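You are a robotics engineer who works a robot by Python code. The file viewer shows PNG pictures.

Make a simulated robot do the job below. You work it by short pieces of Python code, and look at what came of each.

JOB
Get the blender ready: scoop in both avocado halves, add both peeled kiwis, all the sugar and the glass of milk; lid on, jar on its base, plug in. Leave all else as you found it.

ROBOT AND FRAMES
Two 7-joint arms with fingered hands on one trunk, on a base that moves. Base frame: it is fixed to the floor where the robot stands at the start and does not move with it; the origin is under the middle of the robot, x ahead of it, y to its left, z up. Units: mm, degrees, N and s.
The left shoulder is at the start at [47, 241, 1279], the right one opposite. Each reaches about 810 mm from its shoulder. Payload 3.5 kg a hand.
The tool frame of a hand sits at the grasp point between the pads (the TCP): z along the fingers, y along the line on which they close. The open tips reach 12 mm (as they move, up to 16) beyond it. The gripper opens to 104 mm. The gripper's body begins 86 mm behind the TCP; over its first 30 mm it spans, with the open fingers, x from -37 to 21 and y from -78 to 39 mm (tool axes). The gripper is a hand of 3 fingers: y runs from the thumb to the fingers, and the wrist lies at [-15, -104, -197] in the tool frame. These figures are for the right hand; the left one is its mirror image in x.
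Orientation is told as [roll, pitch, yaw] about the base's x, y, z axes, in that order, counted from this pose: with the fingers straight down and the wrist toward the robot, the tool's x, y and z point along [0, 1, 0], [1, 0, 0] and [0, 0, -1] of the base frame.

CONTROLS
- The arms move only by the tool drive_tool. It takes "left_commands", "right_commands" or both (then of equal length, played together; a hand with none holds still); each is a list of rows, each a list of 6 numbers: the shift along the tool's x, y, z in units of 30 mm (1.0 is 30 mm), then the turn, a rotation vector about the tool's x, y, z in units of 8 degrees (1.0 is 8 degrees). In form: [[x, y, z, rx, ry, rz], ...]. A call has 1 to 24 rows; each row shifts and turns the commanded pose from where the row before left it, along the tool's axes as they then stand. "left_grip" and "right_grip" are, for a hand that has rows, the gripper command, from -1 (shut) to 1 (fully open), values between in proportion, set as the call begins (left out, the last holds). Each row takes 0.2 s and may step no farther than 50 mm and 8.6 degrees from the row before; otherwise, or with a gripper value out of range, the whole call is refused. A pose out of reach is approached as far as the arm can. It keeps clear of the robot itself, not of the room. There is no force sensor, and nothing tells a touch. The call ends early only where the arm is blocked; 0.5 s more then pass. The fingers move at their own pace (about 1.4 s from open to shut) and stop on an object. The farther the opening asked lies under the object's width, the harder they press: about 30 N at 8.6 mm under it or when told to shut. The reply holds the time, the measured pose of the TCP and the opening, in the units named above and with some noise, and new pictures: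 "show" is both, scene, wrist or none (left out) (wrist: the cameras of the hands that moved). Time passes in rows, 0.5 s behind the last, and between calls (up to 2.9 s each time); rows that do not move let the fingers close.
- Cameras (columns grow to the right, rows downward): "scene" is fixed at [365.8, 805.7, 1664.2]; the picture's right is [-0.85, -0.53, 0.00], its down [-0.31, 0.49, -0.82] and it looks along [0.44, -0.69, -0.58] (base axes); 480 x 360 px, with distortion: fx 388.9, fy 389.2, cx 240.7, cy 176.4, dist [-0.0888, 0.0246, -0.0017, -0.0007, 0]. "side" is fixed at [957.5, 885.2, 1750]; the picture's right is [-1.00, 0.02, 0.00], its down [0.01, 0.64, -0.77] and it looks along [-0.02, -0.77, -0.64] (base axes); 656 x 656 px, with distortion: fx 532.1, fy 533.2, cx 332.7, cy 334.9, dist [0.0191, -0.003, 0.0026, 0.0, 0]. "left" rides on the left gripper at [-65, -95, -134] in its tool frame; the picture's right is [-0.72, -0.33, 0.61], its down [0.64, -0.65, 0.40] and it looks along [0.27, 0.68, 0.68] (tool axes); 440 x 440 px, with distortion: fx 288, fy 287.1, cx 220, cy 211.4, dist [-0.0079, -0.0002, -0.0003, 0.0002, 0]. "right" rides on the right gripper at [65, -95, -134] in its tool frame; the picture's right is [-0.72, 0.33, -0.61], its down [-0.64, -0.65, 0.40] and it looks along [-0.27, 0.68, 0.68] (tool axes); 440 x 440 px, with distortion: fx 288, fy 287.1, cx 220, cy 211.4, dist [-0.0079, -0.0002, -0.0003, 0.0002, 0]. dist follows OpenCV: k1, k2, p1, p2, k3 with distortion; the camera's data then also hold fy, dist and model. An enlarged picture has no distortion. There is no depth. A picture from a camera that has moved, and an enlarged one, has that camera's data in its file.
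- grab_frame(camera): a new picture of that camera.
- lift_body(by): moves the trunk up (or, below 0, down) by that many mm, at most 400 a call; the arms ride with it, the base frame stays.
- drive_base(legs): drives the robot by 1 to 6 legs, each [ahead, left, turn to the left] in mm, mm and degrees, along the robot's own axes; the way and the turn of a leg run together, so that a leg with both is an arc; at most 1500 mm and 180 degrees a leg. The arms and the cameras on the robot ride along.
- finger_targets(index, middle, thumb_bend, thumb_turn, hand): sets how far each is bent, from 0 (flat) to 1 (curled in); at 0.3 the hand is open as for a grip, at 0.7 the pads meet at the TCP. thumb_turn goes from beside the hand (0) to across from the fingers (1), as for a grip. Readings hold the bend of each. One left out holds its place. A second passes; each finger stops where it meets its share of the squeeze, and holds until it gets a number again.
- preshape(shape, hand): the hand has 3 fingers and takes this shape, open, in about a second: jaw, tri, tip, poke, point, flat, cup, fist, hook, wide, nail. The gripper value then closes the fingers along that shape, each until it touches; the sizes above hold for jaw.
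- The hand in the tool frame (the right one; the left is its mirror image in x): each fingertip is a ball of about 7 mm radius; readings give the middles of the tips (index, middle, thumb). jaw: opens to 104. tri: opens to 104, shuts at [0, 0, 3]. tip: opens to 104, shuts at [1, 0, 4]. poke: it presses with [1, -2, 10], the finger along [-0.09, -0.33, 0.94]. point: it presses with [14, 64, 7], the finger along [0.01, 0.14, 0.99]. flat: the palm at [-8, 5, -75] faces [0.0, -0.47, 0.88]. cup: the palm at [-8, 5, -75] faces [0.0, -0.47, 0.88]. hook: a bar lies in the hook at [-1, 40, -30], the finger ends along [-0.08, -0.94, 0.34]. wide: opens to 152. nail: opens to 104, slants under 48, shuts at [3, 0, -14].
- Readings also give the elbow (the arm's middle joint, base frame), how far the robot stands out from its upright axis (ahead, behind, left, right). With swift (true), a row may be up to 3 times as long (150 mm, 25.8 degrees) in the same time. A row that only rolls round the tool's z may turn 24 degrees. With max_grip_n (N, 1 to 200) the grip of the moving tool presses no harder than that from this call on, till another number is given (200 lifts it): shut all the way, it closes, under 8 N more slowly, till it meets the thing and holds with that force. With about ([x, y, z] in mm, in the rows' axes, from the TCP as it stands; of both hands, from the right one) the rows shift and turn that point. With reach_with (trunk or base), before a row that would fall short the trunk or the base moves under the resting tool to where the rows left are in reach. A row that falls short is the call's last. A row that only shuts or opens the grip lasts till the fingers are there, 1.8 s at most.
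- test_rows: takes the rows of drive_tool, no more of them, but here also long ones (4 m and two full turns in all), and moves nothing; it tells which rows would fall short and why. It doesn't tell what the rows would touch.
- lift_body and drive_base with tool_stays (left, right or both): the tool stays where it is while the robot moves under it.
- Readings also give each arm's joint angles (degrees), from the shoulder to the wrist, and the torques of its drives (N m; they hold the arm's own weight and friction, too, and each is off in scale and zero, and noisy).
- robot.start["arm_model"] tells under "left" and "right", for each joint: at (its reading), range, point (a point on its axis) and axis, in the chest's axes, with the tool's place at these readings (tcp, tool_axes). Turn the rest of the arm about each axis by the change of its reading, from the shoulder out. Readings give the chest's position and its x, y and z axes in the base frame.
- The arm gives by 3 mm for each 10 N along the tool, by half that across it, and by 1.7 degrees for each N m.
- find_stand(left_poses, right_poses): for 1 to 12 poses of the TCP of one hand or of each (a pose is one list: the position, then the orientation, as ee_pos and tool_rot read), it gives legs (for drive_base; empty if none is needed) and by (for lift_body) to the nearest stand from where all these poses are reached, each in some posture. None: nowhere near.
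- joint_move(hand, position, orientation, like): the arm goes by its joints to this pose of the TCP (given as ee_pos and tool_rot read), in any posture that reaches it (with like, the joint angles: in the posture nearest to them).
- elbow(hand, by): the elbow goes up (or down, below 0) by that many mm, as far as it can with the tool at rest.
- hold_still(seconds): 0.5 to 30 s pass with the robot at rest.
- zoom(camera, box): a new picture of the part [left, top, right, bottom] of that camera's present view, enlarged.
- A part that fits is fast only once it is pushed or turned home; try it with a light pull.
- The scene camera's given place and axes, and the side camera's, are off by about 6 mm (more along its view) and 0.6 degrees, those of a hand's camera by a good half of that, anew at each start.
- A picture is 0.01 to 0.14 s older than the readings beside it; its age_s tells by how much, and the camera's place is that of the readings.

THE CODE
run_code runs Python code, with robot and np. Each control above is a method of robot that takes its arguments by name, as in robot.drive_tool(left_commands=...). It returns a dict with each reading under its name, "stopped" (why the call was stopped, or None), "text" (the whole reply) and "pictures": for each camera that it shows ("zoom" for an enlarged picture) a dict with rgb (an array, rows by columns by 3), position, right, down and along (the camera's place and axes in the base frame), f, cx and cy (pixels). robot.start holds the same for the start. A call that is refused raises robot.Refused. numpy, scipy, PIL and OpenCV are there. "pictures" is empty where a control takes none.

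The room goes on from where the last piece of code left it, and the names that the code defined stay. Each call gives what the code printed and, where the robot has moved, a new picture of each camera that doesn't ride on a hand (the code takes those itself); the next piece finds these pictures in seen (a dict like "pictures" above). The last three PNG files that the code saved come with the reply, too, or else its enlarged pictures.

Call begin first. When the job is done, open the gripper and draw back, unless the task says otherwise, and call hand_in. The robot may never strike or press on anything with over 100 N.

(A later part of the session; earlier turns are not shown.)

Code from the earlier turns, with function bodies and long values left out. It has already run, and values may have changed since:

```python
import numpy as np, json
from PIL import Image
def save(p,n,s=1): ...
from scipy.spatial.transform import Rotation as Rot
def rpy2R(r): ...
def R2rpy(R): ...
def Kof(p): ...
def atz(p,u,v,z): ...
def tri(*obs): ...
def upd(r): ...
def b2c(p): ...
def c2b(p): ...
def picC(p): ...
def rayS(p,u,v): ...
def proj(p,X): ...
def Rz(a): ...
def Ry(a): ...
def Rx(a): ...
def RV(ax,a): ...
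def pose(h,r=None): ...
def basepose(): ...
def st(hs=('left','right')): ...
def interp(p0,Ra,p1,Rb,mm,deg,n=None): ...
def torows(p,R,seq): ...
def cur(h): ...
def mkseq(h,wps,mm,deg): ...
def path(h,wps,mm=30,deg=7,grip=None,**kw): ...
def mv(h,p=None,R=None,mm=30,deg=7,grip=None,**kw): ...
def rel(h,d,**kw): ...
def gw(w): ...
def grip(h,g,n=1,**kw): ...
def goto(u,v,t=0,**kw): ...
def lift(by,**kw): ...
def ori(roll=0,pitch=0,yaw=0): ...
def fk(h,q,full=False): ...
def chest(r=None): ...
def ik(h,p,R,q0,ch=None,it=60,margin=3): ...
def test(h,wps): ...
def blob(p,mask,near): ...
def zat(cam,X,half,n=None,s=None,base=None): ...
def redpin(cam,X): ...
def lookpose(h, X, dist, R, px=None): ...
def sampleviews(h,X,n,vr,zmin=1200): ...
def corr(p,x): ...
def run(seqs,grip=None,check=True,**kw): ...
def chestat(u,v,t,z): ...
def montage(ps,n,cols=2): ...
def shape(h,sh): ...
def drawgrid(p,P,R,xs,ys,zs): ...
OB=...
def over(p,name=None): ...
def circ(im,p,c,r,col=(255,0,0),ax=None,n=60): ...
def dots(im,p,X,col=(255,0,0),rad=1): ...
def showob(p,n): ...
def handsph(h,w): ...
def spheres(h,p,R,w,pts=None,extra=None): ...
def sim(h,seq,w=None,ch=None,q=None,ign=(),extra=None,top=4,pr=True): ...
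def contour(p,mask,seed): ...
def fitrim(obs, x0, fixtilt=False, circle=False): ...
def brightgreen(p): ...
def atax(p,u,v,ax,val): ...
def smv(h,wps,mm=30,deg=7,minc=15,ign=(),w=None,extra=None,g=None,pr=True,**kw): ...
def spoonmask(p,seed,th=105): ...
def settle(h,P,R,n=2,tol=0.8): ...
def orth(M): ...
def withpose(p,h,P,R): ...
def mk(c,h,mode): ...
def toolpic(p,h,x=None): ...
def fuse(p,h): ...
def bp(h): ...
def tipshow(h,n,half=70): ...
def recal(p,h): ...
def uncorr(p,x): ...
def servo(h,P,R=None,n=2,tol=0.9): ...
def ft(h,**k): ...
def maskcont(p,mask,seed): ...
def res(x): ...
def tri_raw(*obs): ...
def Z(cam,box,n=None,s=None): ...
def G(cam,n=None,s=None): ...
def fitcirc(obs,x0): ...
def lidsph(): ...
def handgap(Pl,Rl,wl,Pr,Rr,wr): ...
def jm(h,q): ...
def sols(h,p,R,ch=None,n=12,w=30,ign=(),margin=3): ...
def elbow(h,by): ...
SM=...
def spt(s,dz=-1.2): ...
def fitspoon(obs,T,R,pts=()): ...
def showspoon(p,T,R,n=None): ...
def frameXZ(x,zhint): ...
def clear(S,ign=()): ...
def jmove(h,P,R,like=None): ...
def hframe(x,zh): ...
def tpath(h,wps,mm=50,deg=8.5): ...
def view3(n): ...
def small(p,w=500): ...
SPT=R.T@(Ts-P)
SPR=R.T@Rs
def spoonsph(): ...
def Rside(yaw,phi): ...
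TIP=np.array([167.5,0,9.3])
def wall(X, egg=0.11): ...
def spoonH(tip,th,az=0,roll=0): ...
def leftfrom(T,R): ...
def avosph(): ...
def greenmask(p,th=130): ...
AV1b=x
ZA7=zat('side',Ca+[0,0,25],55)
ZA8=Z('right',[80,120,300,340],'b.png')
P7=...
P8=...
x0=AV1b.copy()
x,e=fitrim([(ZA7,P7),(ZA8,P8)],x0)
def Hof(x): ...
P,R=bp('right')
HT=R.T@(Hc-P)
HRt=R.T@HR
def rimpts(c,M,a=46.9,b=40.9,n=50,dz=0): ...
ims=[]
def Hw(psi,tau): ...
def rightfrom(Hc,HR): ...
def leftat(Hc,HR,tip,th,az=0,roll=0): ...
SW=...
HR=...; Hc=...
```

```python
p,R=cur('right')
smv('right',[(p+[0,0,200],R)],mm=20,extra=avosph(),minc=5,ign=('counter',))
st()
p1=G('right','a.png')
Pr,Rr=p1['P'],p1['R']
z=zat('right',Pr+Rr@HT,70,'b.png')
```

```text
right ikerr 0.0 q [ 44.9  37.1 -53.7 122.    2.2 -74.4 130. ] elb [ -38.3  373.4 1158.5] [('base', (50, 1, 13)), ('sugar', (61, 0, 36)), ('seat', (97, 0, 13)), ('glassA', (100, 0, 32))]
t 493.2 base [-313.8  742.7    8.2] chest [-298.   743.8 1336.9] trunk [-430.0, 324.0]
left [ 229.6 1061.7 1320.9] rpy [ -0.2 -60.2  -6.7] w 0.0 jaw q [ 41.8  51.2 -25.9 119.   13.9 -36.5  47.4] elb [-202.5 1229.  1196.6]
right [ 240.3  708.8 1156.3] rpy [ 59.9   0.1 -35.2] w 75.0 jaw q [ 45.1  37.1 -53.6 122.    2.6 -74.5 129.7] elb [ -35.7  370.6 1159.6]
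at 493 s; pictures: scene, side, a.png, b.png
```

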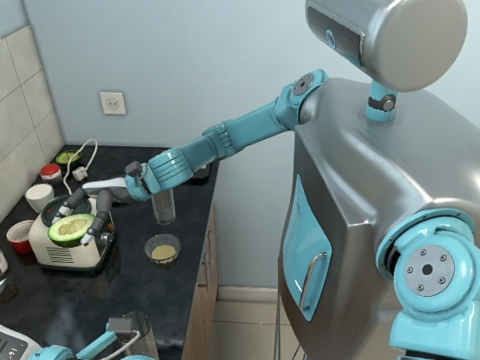

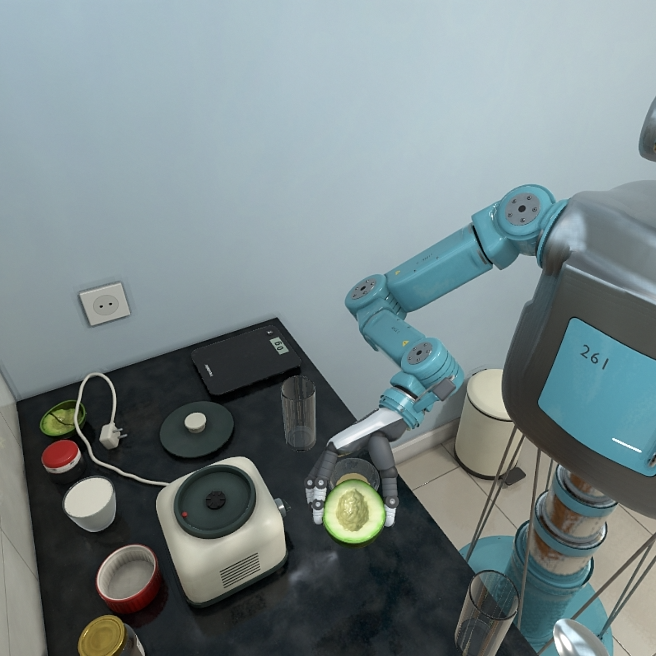

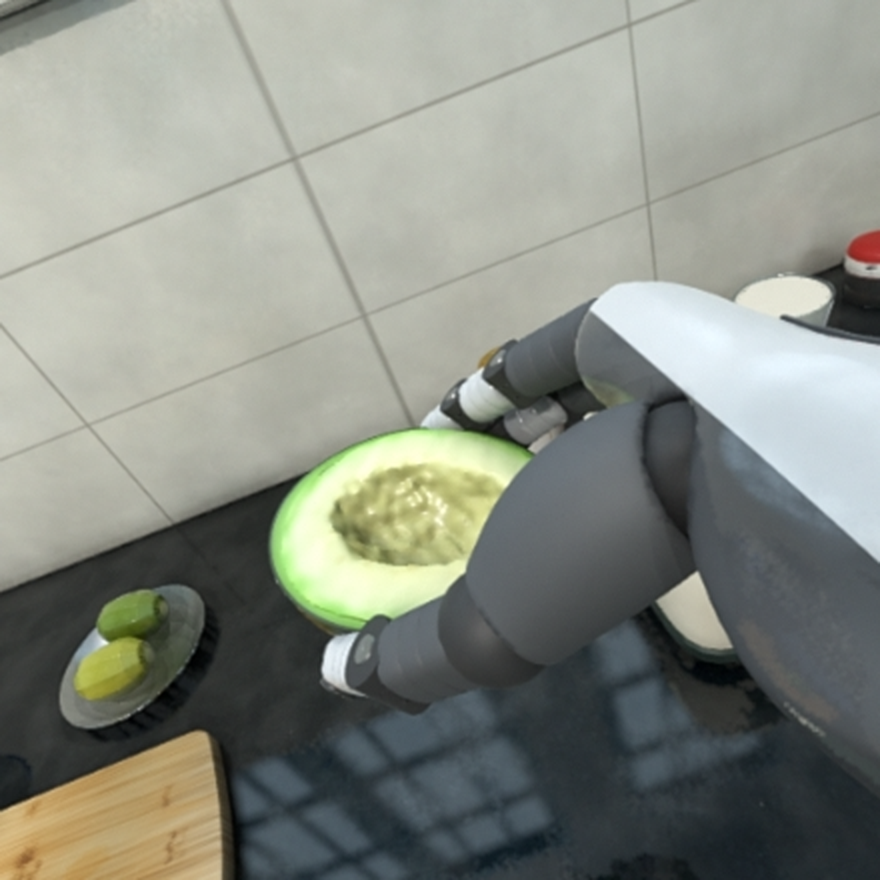

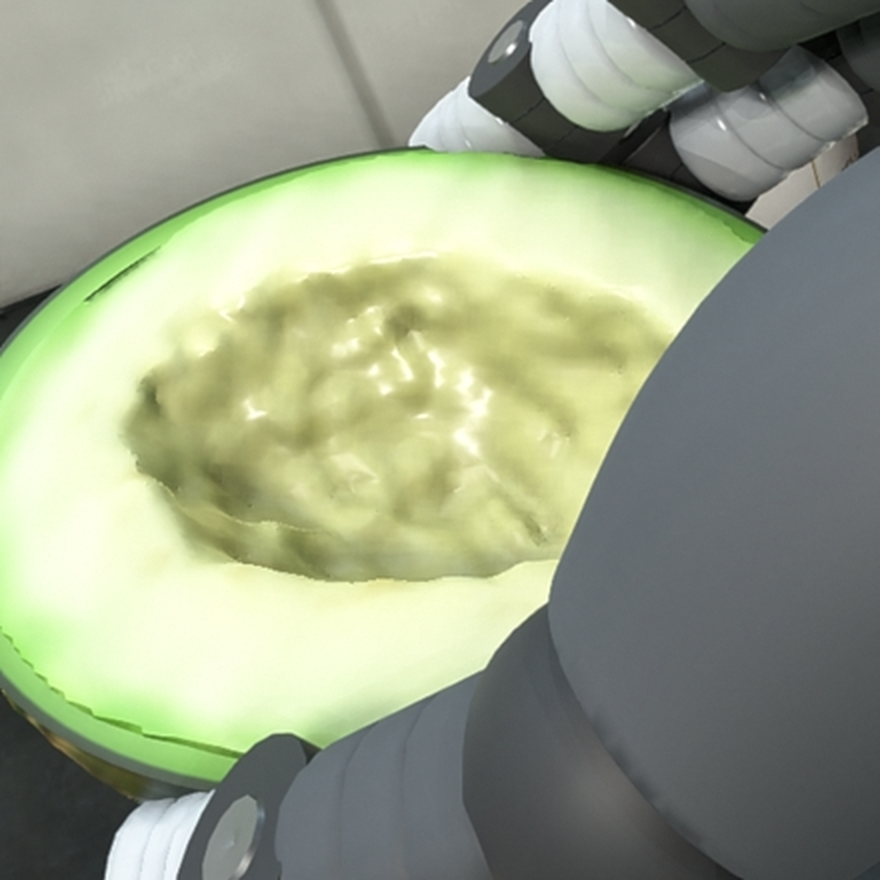

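```python
Z('side',[300,460,410,570],'a.png')
Z('side',[10,365,120,475],'b.png')
print(TIP); print(SM)
```

```text
[167.5   0.    9.3]
[[  0.    0.    1. ]
 [  1.    6.    1. ]
 [  3.   10.5   1. ]
 [  8.   15.5   1. ]
 [ 18.   18.    1.5]
 [ 28.   17.    3.3]
 [ 38.   15.    6. ]
 [ 48.   13.    8.2]
 [ 58.   10.5  10.6]
 [ 68.    8.5  13. ]
 [ 78.    7.   15. ]
 [ 88.    6.   16. ]
 [ 98.    5.5  15.7]
 [108.    5.5  14.7]
 [115.    8.   11.5]
 [118.   15.   10. ]
 [124.   24.5   9.7]
 [132.   32.    9.5]
 [140.   33.5   9.7]
 [148.   31.5  10. ]
 [156.   26.   10. ]
 [162.   18.5  10. ]
 [166.   10.   10. ]
 [167.5   0.   10. ]]
at 493 s; pictures: a.png, b.png
```

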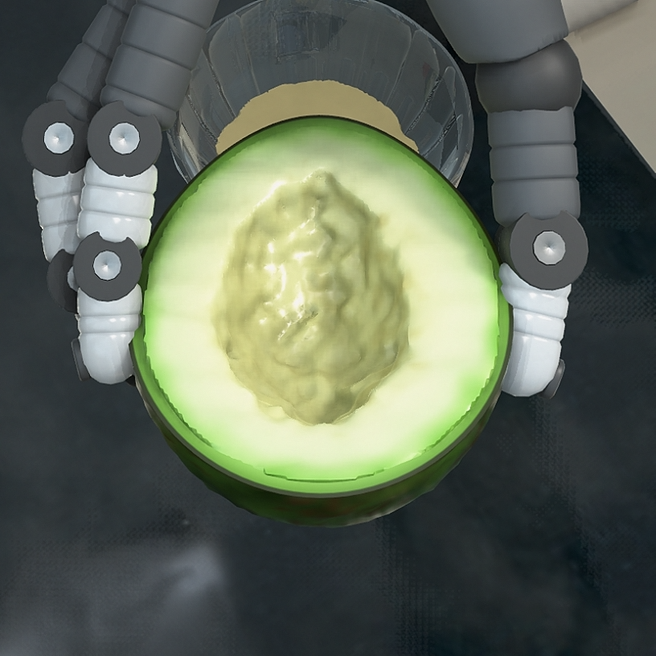

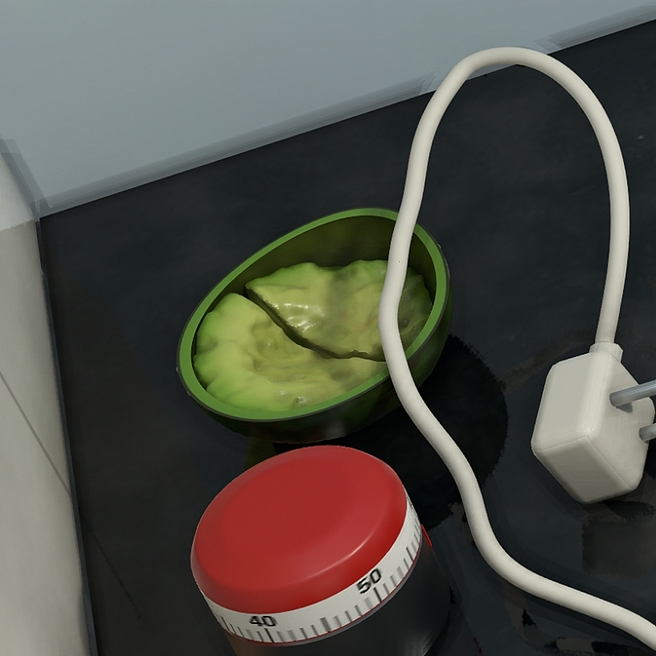

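```python
def simscoop(psi,taus,Hz,stand,cz,off=35,SWl=SW,pr=True):
    ch=chestat(*stand,cz)
    Ls=[];Rs=[];gaps=[]
    for (tip,th),tau in zip(SWl,taus):
        HR=Hw(psi,tau); Hc=np.array([299,1172,Hz])-Rz(psi)@[off,0,0]
        Ls.append(leftat(Hc,HR,tip,th)); Rs.append(rightfrom(Hc,HR)); gaps.append(handgap(*Ls[-1],0,*Rs[-1],75)[0])
    print('psi',psi,stand,cz,'gaps',gaps)
    sim('left',Ls[:1]*3,w=0,ch=ch,extra=spoonsph(),pr=False)
    e,b,ql=sim('left',Ls[:1]*3,w=0,ch=ch,extra=spoonsph(),pr=True)
    sim('left',Ls,w=0,ch=ch,q=ql,extra=spoonsph())
    e,b,qr=sim('right',Rs[:1]*3,w=75,ch=ch,extra=avosph(),pr=True)
    sim('right',Rs,w=75,ch=ch,q=qr,extra=avosph())
    return Ls,Rs
taus=[35,35,35,35,35,32,27,22,17]
for psi,stand,cz in [(90,(-290,1150,0),1380),(80,(-290,1150,0),1380),(70,(-290,1150,0),1380),(90,(-290,1200,0),1400)]:
    Ls,Rs=simscoop(psi,taus,1170,stand,cz)
print([ (j['range']) for j in robot.start['arm_model']['left']['joints']] if 'joints' in robot.start['arm_model']['left'] else robot.start['arm_model']['left'])
```

```text
psi 90 (-290, 1150, 0) 1380 gaps [37.8, 35.8, 35.5, 43.2, 74.9, 76.6, 73.6, 67.8, 62.3]
left ikerr 0.0 q [ 20.1   9.5 -18.9 100.7 -56.   10.8  24.1] elb [-137.9 1430.9 1103.4] [('jar', (65, 0, 49)), ('spout', (79, 2, 49)), ('jhandle', (89, 0, 39)), ('kbowl', (195, 2, 49))]
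left ikerr 0.1 q [ 18.1 -20.   -2.8  60.8   0.3  55.8  -9.2] elb [-150.3 1286.3 1115.4] [('jar', (24, 8, 25)), ('spout', (40, 4, 49)), ('jhandle', (41, 8, 26)), ('kbowl', (85, 8, 39))]
right ikerr 0.0 q [ 77.   17.8 -73.   80.7  48.4 -68.3  67.2] elb [  31.2  843.5 1310.7] [('jar', (35, 2, 43)), ('spout', (35, 2, 43)), ('jhandle', (87, 0, 42)), ('kbowl', (153, 0, 43))]
right ikerr 0.0 q [ 68.9  24.4 -66.6  84.6  52.4 -53.9  68.6] elb [  10.7  808.8 1278. ] [('jar', (31, 8, 43)), ('spout', (31, 8, 43)), ('jhandle', (87, 0, 42)), ('kbowl', (149, 8, 43))]
psi 80 (-290, 1150, 0) 1380 gaps [37.8, 35.8, 35.5, 43.2, 74.9, 76.6, 73.6, 67.8, 62.3]
left ikerr 0.0 q [ 26.2  15.8 -21.3  93.3 -41.   20.5  20.7] elb [-111.9 1462.6 1123. ] [('jar', (65, 0, 49)), ('jhandle', (76, 0, 39)), ('spout', (78, 0, 49)), ('kbowl', (195, 0, 49))]
left ikerr 0.3 q [ 19.4 -19.6   3.9  61.4 -15.5  52.7   9.9] elb [-144.1 1291.3 1116. ] [('jar', (24, 8, 25)), ('jhandle', (36, 8, 25)), ('spout', (41, 5, 49)), ('counter', (87, 8, 38))]
right ikerr 0.1 q [ 74.6  15.6 -70.6  83.7  40.1 -77.   78.4] elb [  30.5  854.2 1299.4] [('jar', (35, 2, 43)), ('spout', (35, 0, 43)), ('jhandle', (87, 2, 42)), ('kbowl', (153, 0, 43))]
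right ikerr 0.1 q [ 66.   23.3 -64.6  90.8  39.1 -62.2  84. ] elb [   7.2  814.3 1264.4] [('jar', (31, 8, 43)), ('spout', (31, 8, 43)), ('jhandle', (87, 4, 42)), ('kbowl', (149, 8, 43))]
psi 70 (-290, 1150, 0) 1380 gaps [37.8, 35.8, 35.5, 43.2, 74.9, 76.6, 73.6, 67.8, 62.3]
left ikerr 0.0 q [ 33.9  20.3 -26.1  82.9 -30.   32.2  19.6] elb [ -82.6 1483.2 1149.1] [('jar', (65, 0, 49)), ('jhandle', (65, 0, 39)), ('spout', (78, 2, 49)), ('kbowl', (195, 0, 49))]
left ikerr 0.3 q [22.5 -9.4 -7.3 58.8 -6.1 51.1 15.9] elb [-125.7 1337.9 1111.1] [('jar', (24, 8, 25)), ('jhandle', (26, 8, 35)), ('spout', (42, 4, 49)), ('counter', (87, 8, 38))]
right ikerr 0.0 q [ 73.   12.5 -69.2  84.6  33.8 -85.5  88.1] elb [  30.8  870.3 1291.5] [('jar', (35, 2, 43)), ('spout', (37, 2, 43)), ('jhandle', (86, 2, 42)), ('kbowl', (153, 0, 43))]
right ikerr 0.0 q [ 64.3  20.8 -64.4  94.6  29.1 -71.5  96.5] elb [   7.2  826.8 1255.1] [('jar', (31, 8, 43)), ('spout', (32, 8, 43)), ('jhandle', (86, 4, 42)), ('kbowl', (149, 8, 43))]
psi 90 (-290, 1200, 0) 1400 gaps [37.8, 35.8, 35.5, 43.2, 74.9, 76.6, 73.6, 67.8, 62.3]
left ikerr 0.1 q [ 17.7  -4.  -15.3  94.7 -65.5  17.3  20.7] elb [-149.1 1412.1 1118.7] [('jar', (65, 0, 49)), ('spout', (79, 2, 49)), ('jhandle', (89, 0, 39)), ('kbowl', (195, 2, 49))]
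left ikerr 0.1 q [ 25.8 -20.  -12.4  41.8  13.   68.  -17.9] elb [-118.5 1331.6 1154.4] [('jar', (24, 8, 25)), ('spout', (40, 4, 49)), ('jhandle', (41, 8, 26)), ('kbowl', (85, 8, 39))]
right ikerr 0.0 q [ 74.4  25.4 -73.7  83.9  50.1 -64.2  64.3] elb [  14.5  854.8 1323.5] [('jar', (35, 2, 43)), ('spout', (35, 2, 43)), ('jhandle', (87, 0, 42)), ('kbowl', (153, 0, 43))]
right ikerr 0.0 q [ 66.7  31.4 -67.4  85.5  57.2 -49.1  63.3] elb [  -8.7  824.9 1295.7] [('jar', (31, 8, 43)), ('spout', (31, 8, 43)), ('jhandle', (87, 0, 42)), ('kbowl', (149, 8, 43))]
{'at': [58.45, 49.52, -41.15, 115.33, 47.88, -91.93, 45.41], 'range': [[-66.0, 170.0], [-23.0, 147.0], [-147.0, 147.0], [2.0, 144.0], [-164.0, 164.0], [-115.0, 115.0], [-172.0, 172.0]], 'point': [[20.0, 173.5, 0.0], [20.0, 240.5, 0.0], [70.1, 309.3, -30.7], [210.4, 457.7, -91.5], [279.8, 408.8, -52.2], [375.4, 274.1, 40.3], [411.7, 274.1, -1.0]], 'axis': [[0.0, -1.0, 0.0], [0.5233, 0.0, 0.8522], [-0.5532, -0.7607, 0.3397], [0.1438, -0.4888, -0.8605], [-0.505, 0.7115, -0.4886], [-0.5348, -0.7022, -0.47], [-0.6601, 0.0, 0.7512]], 'slides': [False, False, False, False, False, False, False], 'tcp': [494.4, 259.0, -148.5], 'tool_axes': [[-0.0003, 1.0, -0.0002], [0.9972, 0.0003, 0.0751], [0.0751, -0.0002, -0.9972]]}
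at 493 s; pictures: none, as the robot has not moved
```

```python
for psi,stand,cz in [(80,(-290,1100,0),1380),(80,(-270,1100,0),1360),(85,(-270,1080,0),1380)]:
    Ls,Rs=simscoop(psi,taus,1170,stand,cz)
print(Ls[0],Rs[0])
```

```text
psi 80 (-290, 1100, 0) 1380 gaps [37.8, 35.8, 35.5, 43.2, 74.9, 76.6, 73.6, 67.8, 62.3]
left ikerr 0.0 q [ 25.2  21.7 -18.1  93.2 -36.1  24.5  21.2] elb [-119.8 1443.9 1129.4] [('jar', (65, 0, 49)), ('jhandle', (76, 0, 39)), ('spout', (78, 0, 49)), ('kbowl', (195, 0, 49))]
left ikerr 0.3 q [ 17.7 -13.2   2.8  66.2 -11.9  49.8  13.8] elb [-149.3 1273.1 1104. ] [('jar', (24, 8, 25)), ('jhandle', (36, 8, 25)), ('spout', (41, 5, 49)), ('counter', (87, 8, 38))]
right ikerr 0.2 q [ 75.5   7.  -71.3  76.4  37.9 -77.3  79.9] elb [  36.4  850.  1302.2] [('jar', (35, 2, 43)), ('spout', (35, 0, 43)), ('jhandle', (87, 2, 42)), ('kbowl', (153, 0, 43))]
right ikerr 0.2 q [ 67.1  15.1 -66.   85.5  35.5 -63.6  86.7] elb [  18.8  806.2 1264.4] [('jar', (31, 8, 43)), ('spout', (31, 8, 43)), ('jhandle', (87, 4, 42)), ('kbowl', (149, 8, 43))]
psi 80 (-270, 1100, 0) 1360 gaps [37.8, 35.8, 35.5, 43.2, 74.9, 76.6, 73.6, 67.8, 62.3]
left ikerr 0.3 q [ 23.6  25.8 -19.3 101.7 -36.3  18.6  24.6] elb [-108.6 1463.4 1112. ] [('jar', (65, 0, 49)), ('jhandle', (76, 0, 39)), ('spout', (78, 0, 49)), ('kbowl', (195, 0, 49))]
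left ikerr 0.3 q [ 12.3 -14.4   1.7  77.9 -14.2  43.9  15.7] elb [-155.1 1266.5 1075.9] [('jar', (24, 8, 25)), ('jhandle', (36, 8, 25)), ('spout', (41, 5, 49)), ('counter', (87, 8, 38))]
right ikerr 0.1 q [ 76.3   8.5 -69.9  83.7  38.1 -83.1  82.3] elb [  59.7  841.4 1284.6] [('jar', (35, 2, 43)), ('spout', (35, 0, 43)), ('jhandle', (87, 2, 42)), ('kbowl', (153, 0, 43))]
right ikerr 0.1 q [ 67.5  16.6 -64.5  92.8  35.  -69.3  89.2] elb [  40.6  798.3 1245.4] [('jar', (31, 8, 43)), ('spout', (31, 8, 43)), ('jhandle', (87, 4, 42)), ('glassA', (143, 8, 52))]
psi 85 (-270, 1080, 0) 1380 gaps [37.8, 35.8, 35.5, 43.2, 74.9, 76.6, 73.6, 67.8, 62.3]
left ikerr 0.0 q [ 17.8  22.2 -14.  102.5 -41.2  19.1  23.5] elb [-132.9 1428.1 1115.7] [('jar', (65, 0, 49)), ('spout', (78, 0, 49)), ('jhandle', (82, 0, 39)), ('kbowl', (195, 0, 49))]
left ikerr 0.3 q [ 12.1 -17.    7.4  74.1 -16.4  48.9  13.8] elb [-157.5 1235.7 1099.3] [('jar', (24, 8, 25)), ('jhandle', (39, 8, 26)), ('spout', (40, 4, 49)), ('counter', (87, 8, 38))]
right ikerr 0.2 q [ 75.6   6.4 -72.3  78.5  39.5 -76.3  78.1] elb [  56.4  832.9 1302. ] [('jar', (35, 2, 43)), ('spout', (35, 2, 43)), ('jhandle', (87, 0, 42)), ('kbowl', (153, 0, 43))]
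right ikerr 0.2 q [ 67.2  14.4 -66.8  86.6  37.8 -62.3  83.9] elb [  39.4  790.3 1264.1] [('jar', (31, 8, 43)), ('spout', (31, 8, 43)), ('jhandle', (87, 0, 42)), ('kbowl', (149, 8, 43))]
(array([ 301.9, 1236.3, 1264.6]), array([[ 0.1, -0.2,  1. ],
       [ 0.7, -0.7, -0.2],
       [ 0.7,  0.7,  0. ]])) (array([ 295.3, 1138.4, 1163. ]), array([[ 0.1,  1. ,  0. ],
       [ 1. , -0.1,  0.3],
       [ 0.3, -0. , -1. ]]))
at 493 s; pictures: none, as the robot has not moved
```

```python
lift(1380-chest()[0][2] if isinstance(chest(),tuple) else 44)
st()
goto(-290,1110,0)
st()
a=G('right','a.png'); b=G('left','b.png')
```

```text
t 494.4 base [-313.8  742.7    8.2] chest [-303.6  743.3 1379.1] trunk [-473.0, 281.0]
left [ 229.2 1062.4 1364.3] rpy [ -0.2 -60.1  -6.7] w 0.0 jaw q [ 36.8  41.8 -16.5 117.6  21.3 -39.1  31. ] elb [-190.2 1200.7 1206.8]
right [ 240.8  709.1 1197.1] rpy [ 59.8  -0.  -35.2] w 75.3 jaw q [ 21.3   7.1 -19.6 120.5  -4.9 -72.7  88.5] elb [-122.4  497.2 1106.8]
t 497.6 base [-293.  1112.1    0.3] chest [-282.4 1108.2 1380. ] trunk [-474.0, 280.0]
left [ 292.2 1349.9 1365.3] rpy [ -0.2 -60.2 -14.6] w 0.0 jaw q [ 36.8  41.9 -16.5 117.6  21.2 -39.   31.1] elb [-107.8 1546.1 1204.4]
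right [ 254.2  998.9 1197.9] rpy [ 59.9   0.1 -43.4] w 75.3 jaw q [ 21.3   7.2 -19.8 120.6  -5.1 -72.6  88.7] elb [-134.8  839.4 1107.3]
at 498 s; pictures: scene, side, a.png, b.png
```

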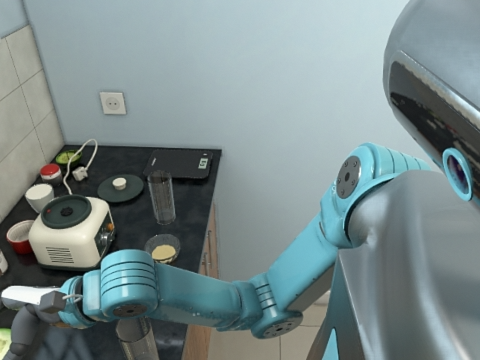

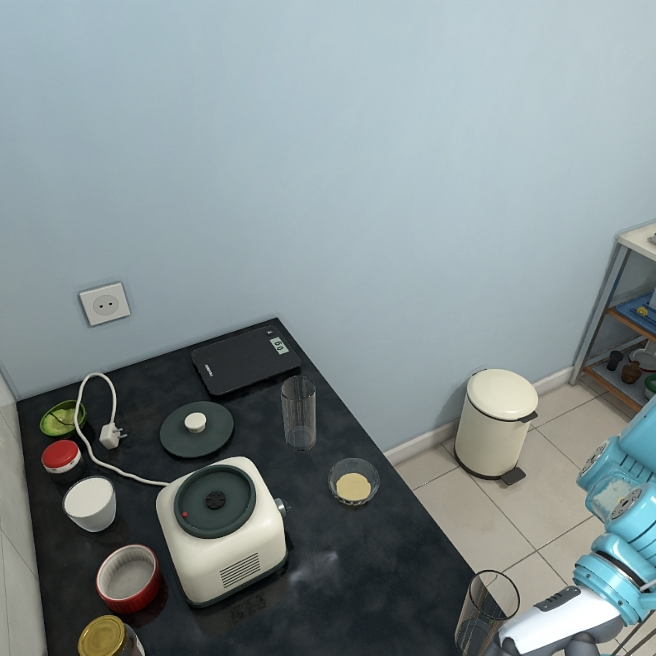

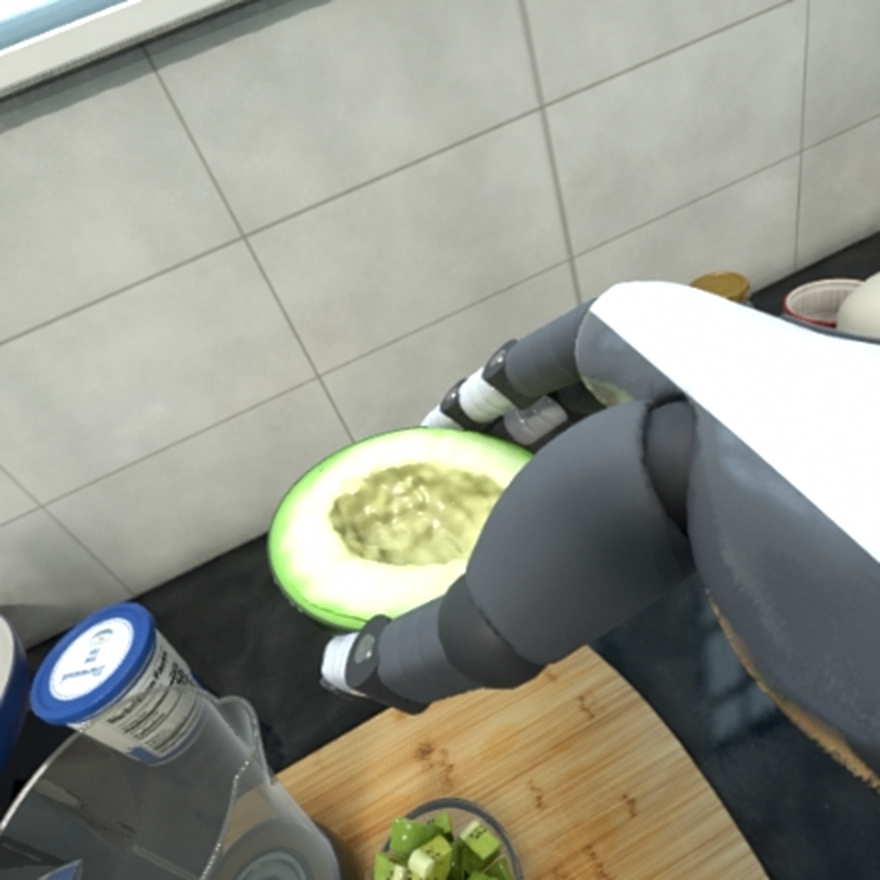

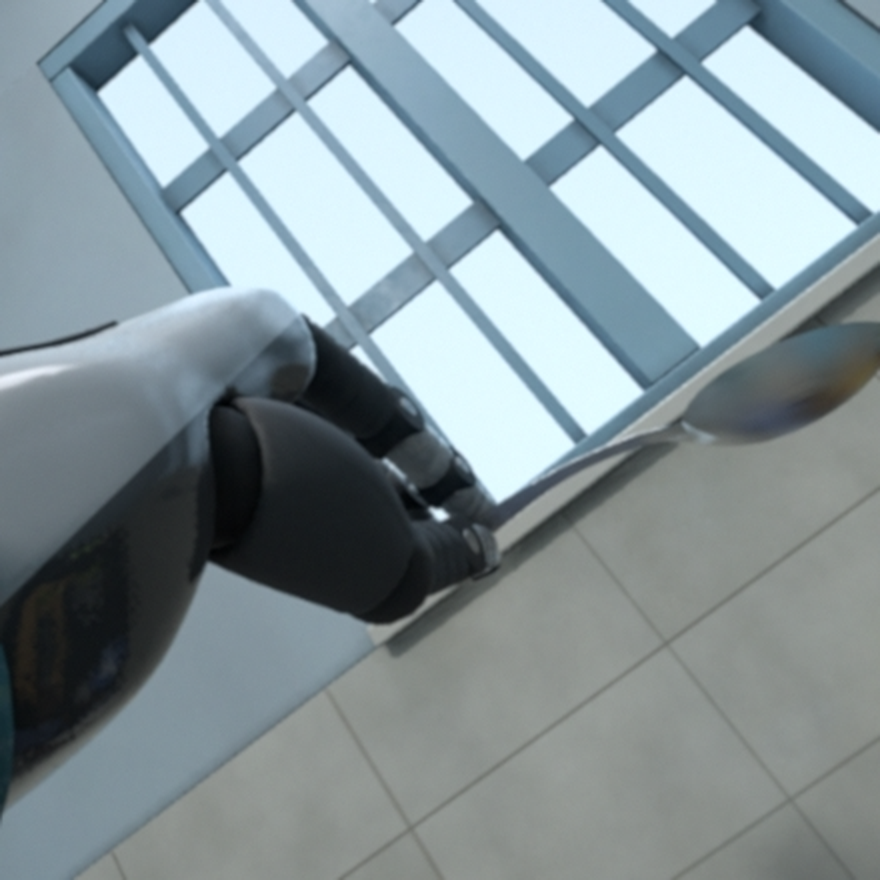

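```python
PSI=80
def HH(tau,Hz=1170,off=35): return np.array([299,1172,Hz])-Rz(PSI)@[off,0,0],Hw(PSI,tau)
Hc,HR=HH(20)
Pl,Rl=leftat(Hc,HR,[50,0,60],-5)
smv('left',[(Pl,Rl)],extra=spoonsph(),mm=25,deg=6)
Pr,Rr=rightfrom(Hc,HR)
smv('right',[(Pr+[0,-30,25],Rr),(Pr,Rr)],extra=avosph(),mm=20,deg=4)
st()
a=G('right','a.png'); b=G('left','b.png')
```

```text
left ikerr 0.0 q [ 47.1  42.5 -45.   98.9  -3.8  10.    0.5] elb [ -82.1 1538.4 1227.8] [('jar', (115, 11, 49)), ('jhandle', (126, 11, 49)), ('spout', (134, 11, 49)), ('yog', (242, 11, 49))]
right ikerr 0.0 q [ 50.1   0.1 -35.4  83.8  17.5 -77.   60.8] elb [ -20.7  884.5 1196.5] [('jar', (31, 13, 43)), ('spout', (32, 13, 43)), ('jhandle', (90, 13, 42)), ('glassA', (116, 8, 52))]
t 503.8 base [-293.  1112.1    0.3] chest [-282.3 1107.7 1379.8] trunk [-474.0, 280.0]
left [ 307.1 1233.8 1324. ] rpy [  91.3  -30.1 -106.4] w 0.0 jaw q [ 46.7  42.5 -44.8  99.2  -3.6  10.    0.3] elb [ -81.1 1537.2 1226. ]
right [ 291.9 1141.  1163.6] rpy [31.2 -0.1 -9.3] w 74.8 jaw q [ 56.3   7.2 -47.1  84.2  25.5 -73.5  70.6] elb [  -2.6  851.6 1220.9]
at 504 s; pictures: scene, side, a.png, b.png
```

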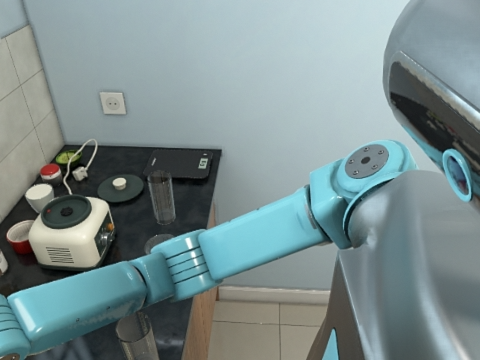

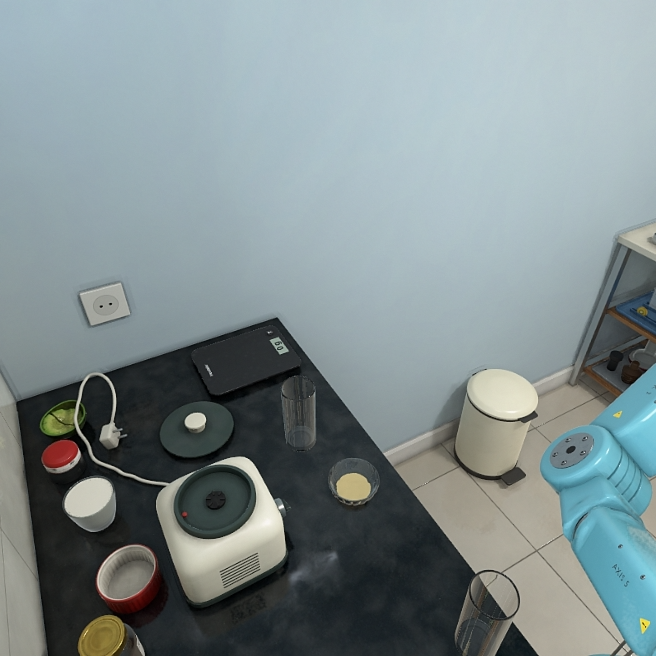

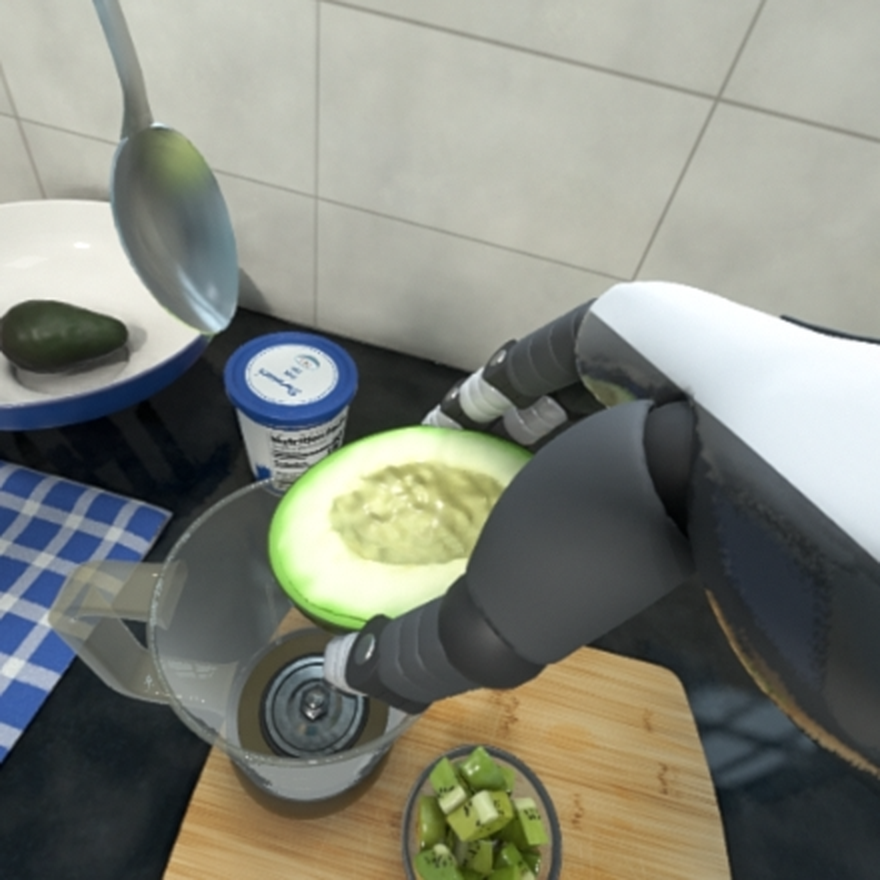

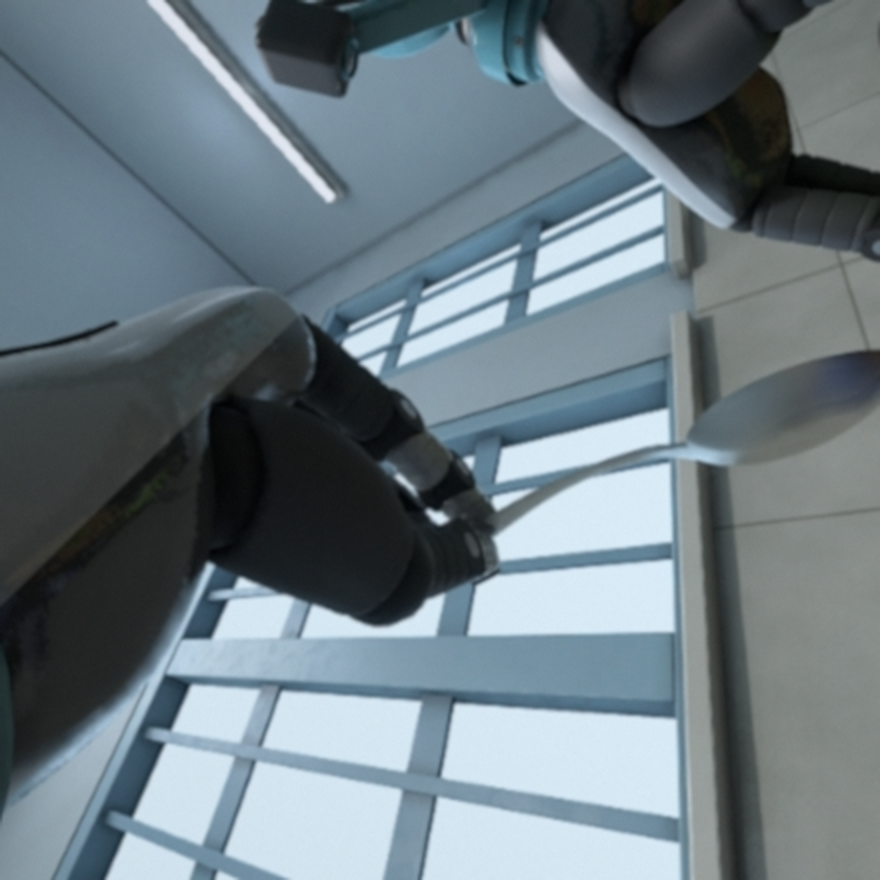

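```python
def look(n='a.png',nl=None,zoom=None):
    a=G('right'); b=G('left')
    T=b['P']+b['R']@SPT; R=b['R']@SPR
    hc=a['P']+a['R']@HT; hr=a['R']@HRt
    out=[]
    pa=a if zoom is None else Z('right',zoom)
    im=showspoon(pa,T,R); dots(im,pa,rimpts(hc,hr),(0,0,255)); 
    t=np.linspace(0,6.283,60); dots(im,pa,np.c_[299+62*np.cos(t),1172+62*np.sin(t),np.full(60,1092)],(255,255,0))
    Image.fromarray(im).save(n)
    if nl: showspoon(b,T,R,nl)
    tipH=hr.T@(T+R@TIP-hc); print('tip in H (nominal)',tipH)
    return pa,b,T,R,hc,hr
a,b,T,R,hc,hr=look('a.png','b.png')
```

```text
tip in H (nominal) [47.7 -0.6 59.4]
at 504 s; pictures: a.png, b.png
```

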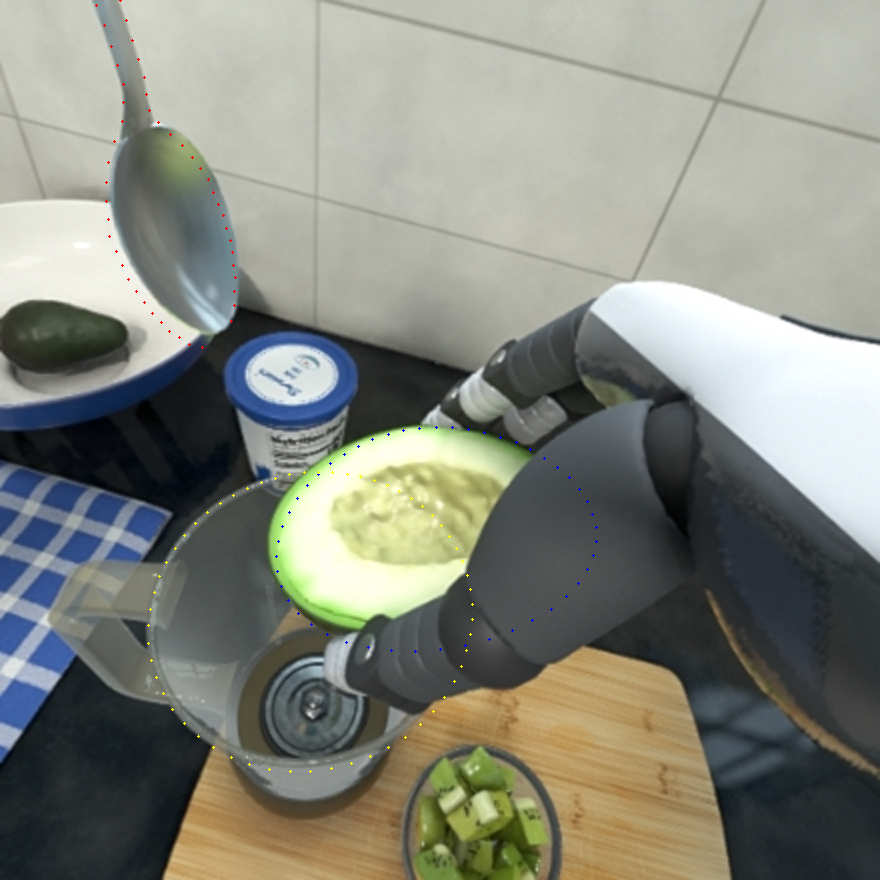

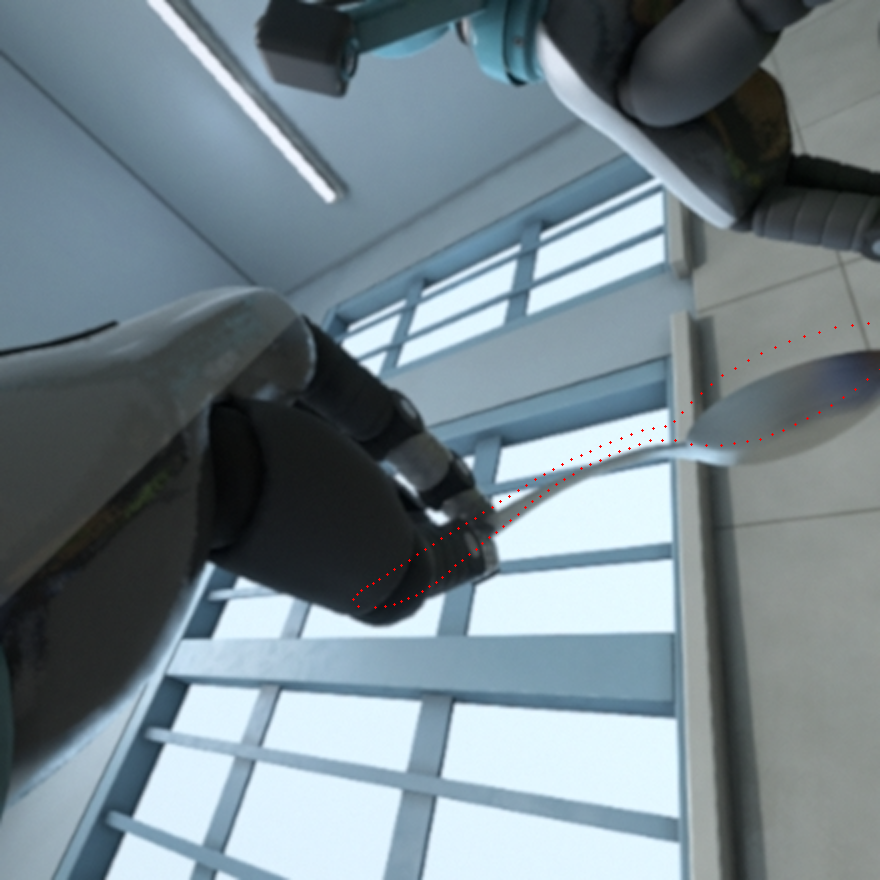

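```python
za=Z('right',[0,0,180,180],'a.png'); zb=Z('left',[230,110,440,320],'b.png')
```

```text
at 504 s; pictures: a.png, b.png
```

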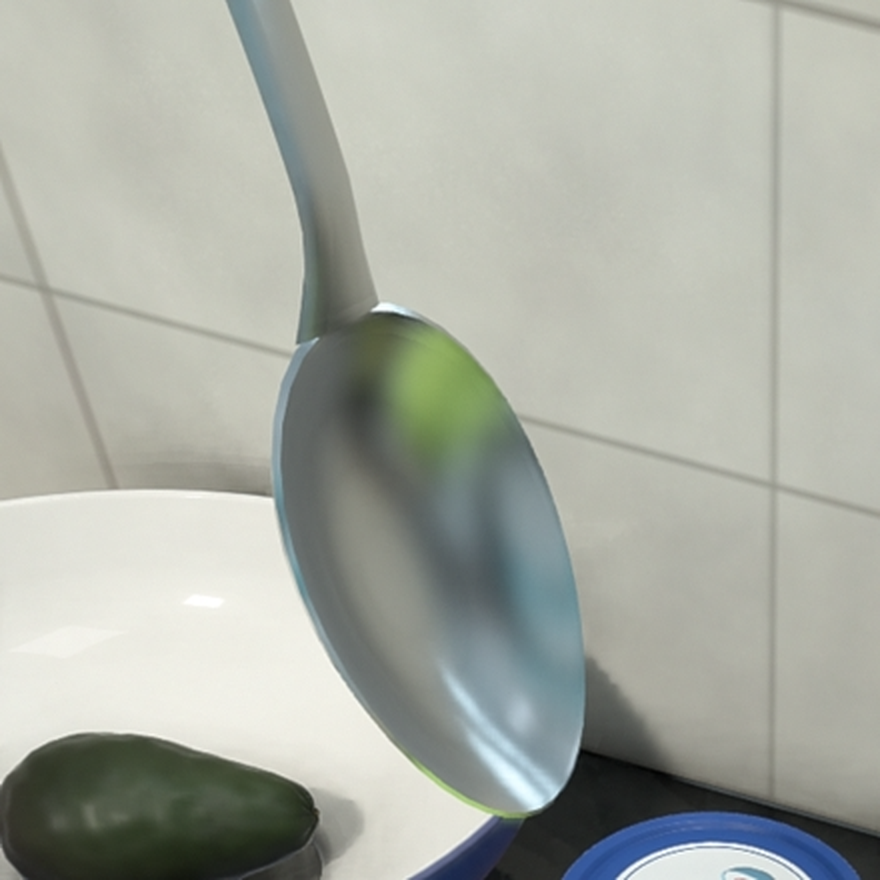

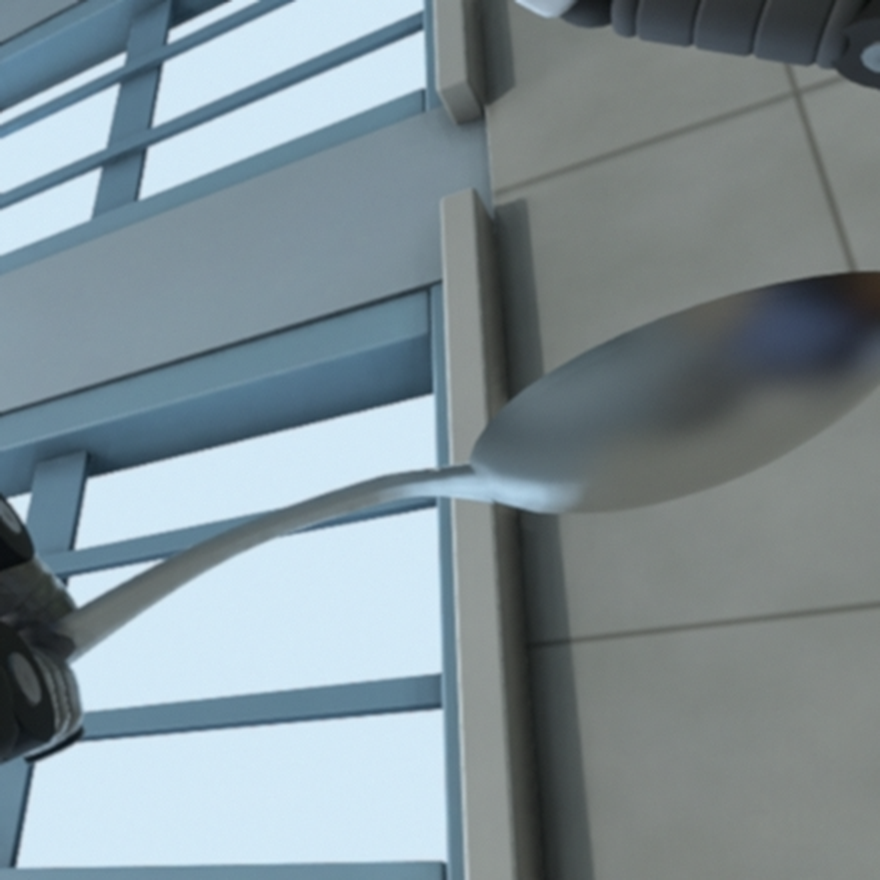

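```python
Pa=np.array([(230,5),(262,105),(295,200),(300,340),(277,420),(276,510),(300,600),(350,690),(420,768),(490,812),(535,815),(570,780),(584,690),(578,590),(550,490),(505,400),(450,337),(400,306),(378,300),(350,185),(320,85),(293,5)],float)
Pb=np.array([(70,615),(160,565),(260,520),(380,477),(470,462),(500,412),(570,362),(660,318),(760,287),(850,272),(860,405),(780,457),(680,496),(580,513),(500,502),(400,499),(270,540),(170,594),(85,650)],float)
T2,R2,e=fitspoon([(za,Pa),(zb,Pb)],T,R)
print(e); Pl,Rl=b['P'],b['R']
print('old',SPT,SPT+SPR@TIP); n_SPT=Rl.T@(T2-Pl); n_SPR=Rl.T@R2; print('new',n_SPT,n_SPT+n_SPR@TIP, 'rot',np.degrees(Rot.from_matrix(n_SPR@SPR.T).as_rotvec()),'s47',n_SPT+n_SPR@spt(47),SPT+SPR@spt(47))
showspoon(za,T2,R2,'a.png'); showspoon(zb,T2,R2,'b.png')
```

```text
0.701694081610107
old [48.2  4.7  1.6] [-116.   -29.9    3.8]
new [47.6  2.9 -3.5] [-115.3  -34.6   10.7] rot [1.1 4.5 1. ] s47 [ 0.8 -3.6  1. ] [ 1.  -1.   2.6]
at 504 s; pictures: a.png, b.png
```

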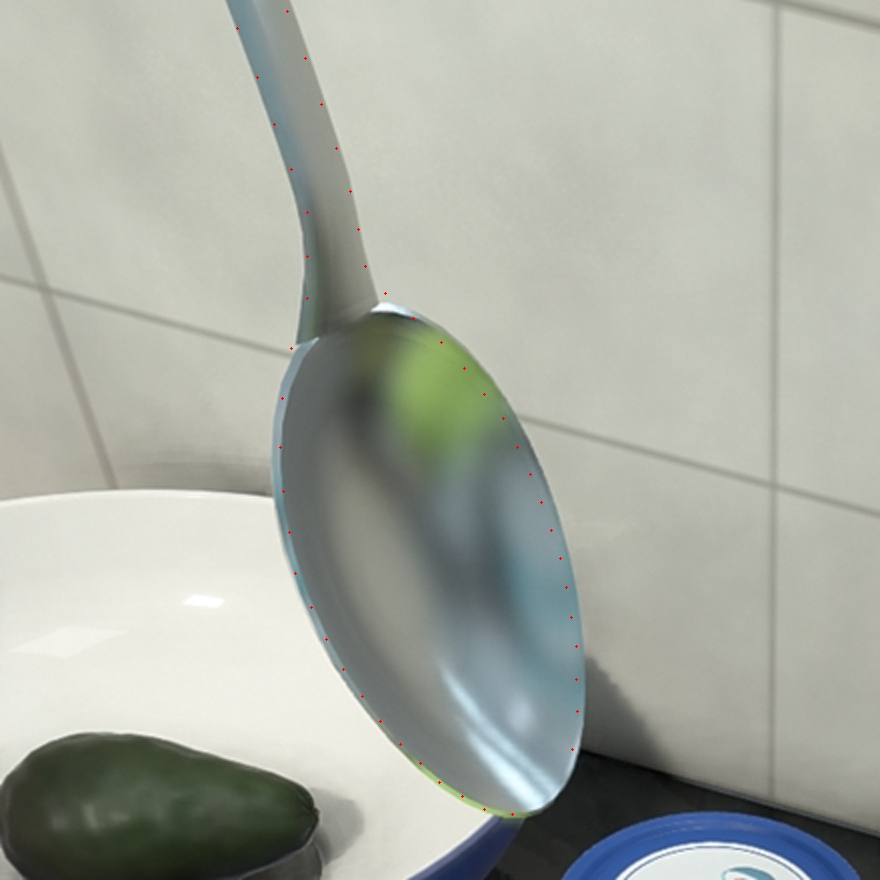

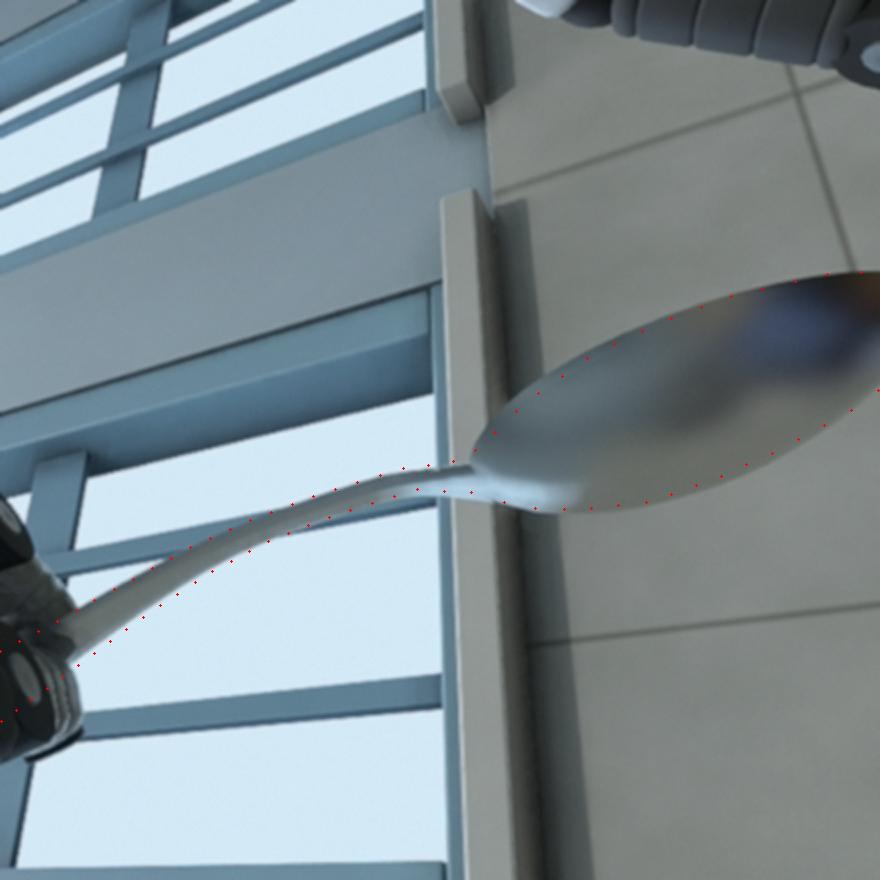

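```python
SPT,SPR=n_SPT,n_SPR
za=Z('right',[120,190,300,370],'a.png')
```

```text
at 504 s; pictures: a.png
```

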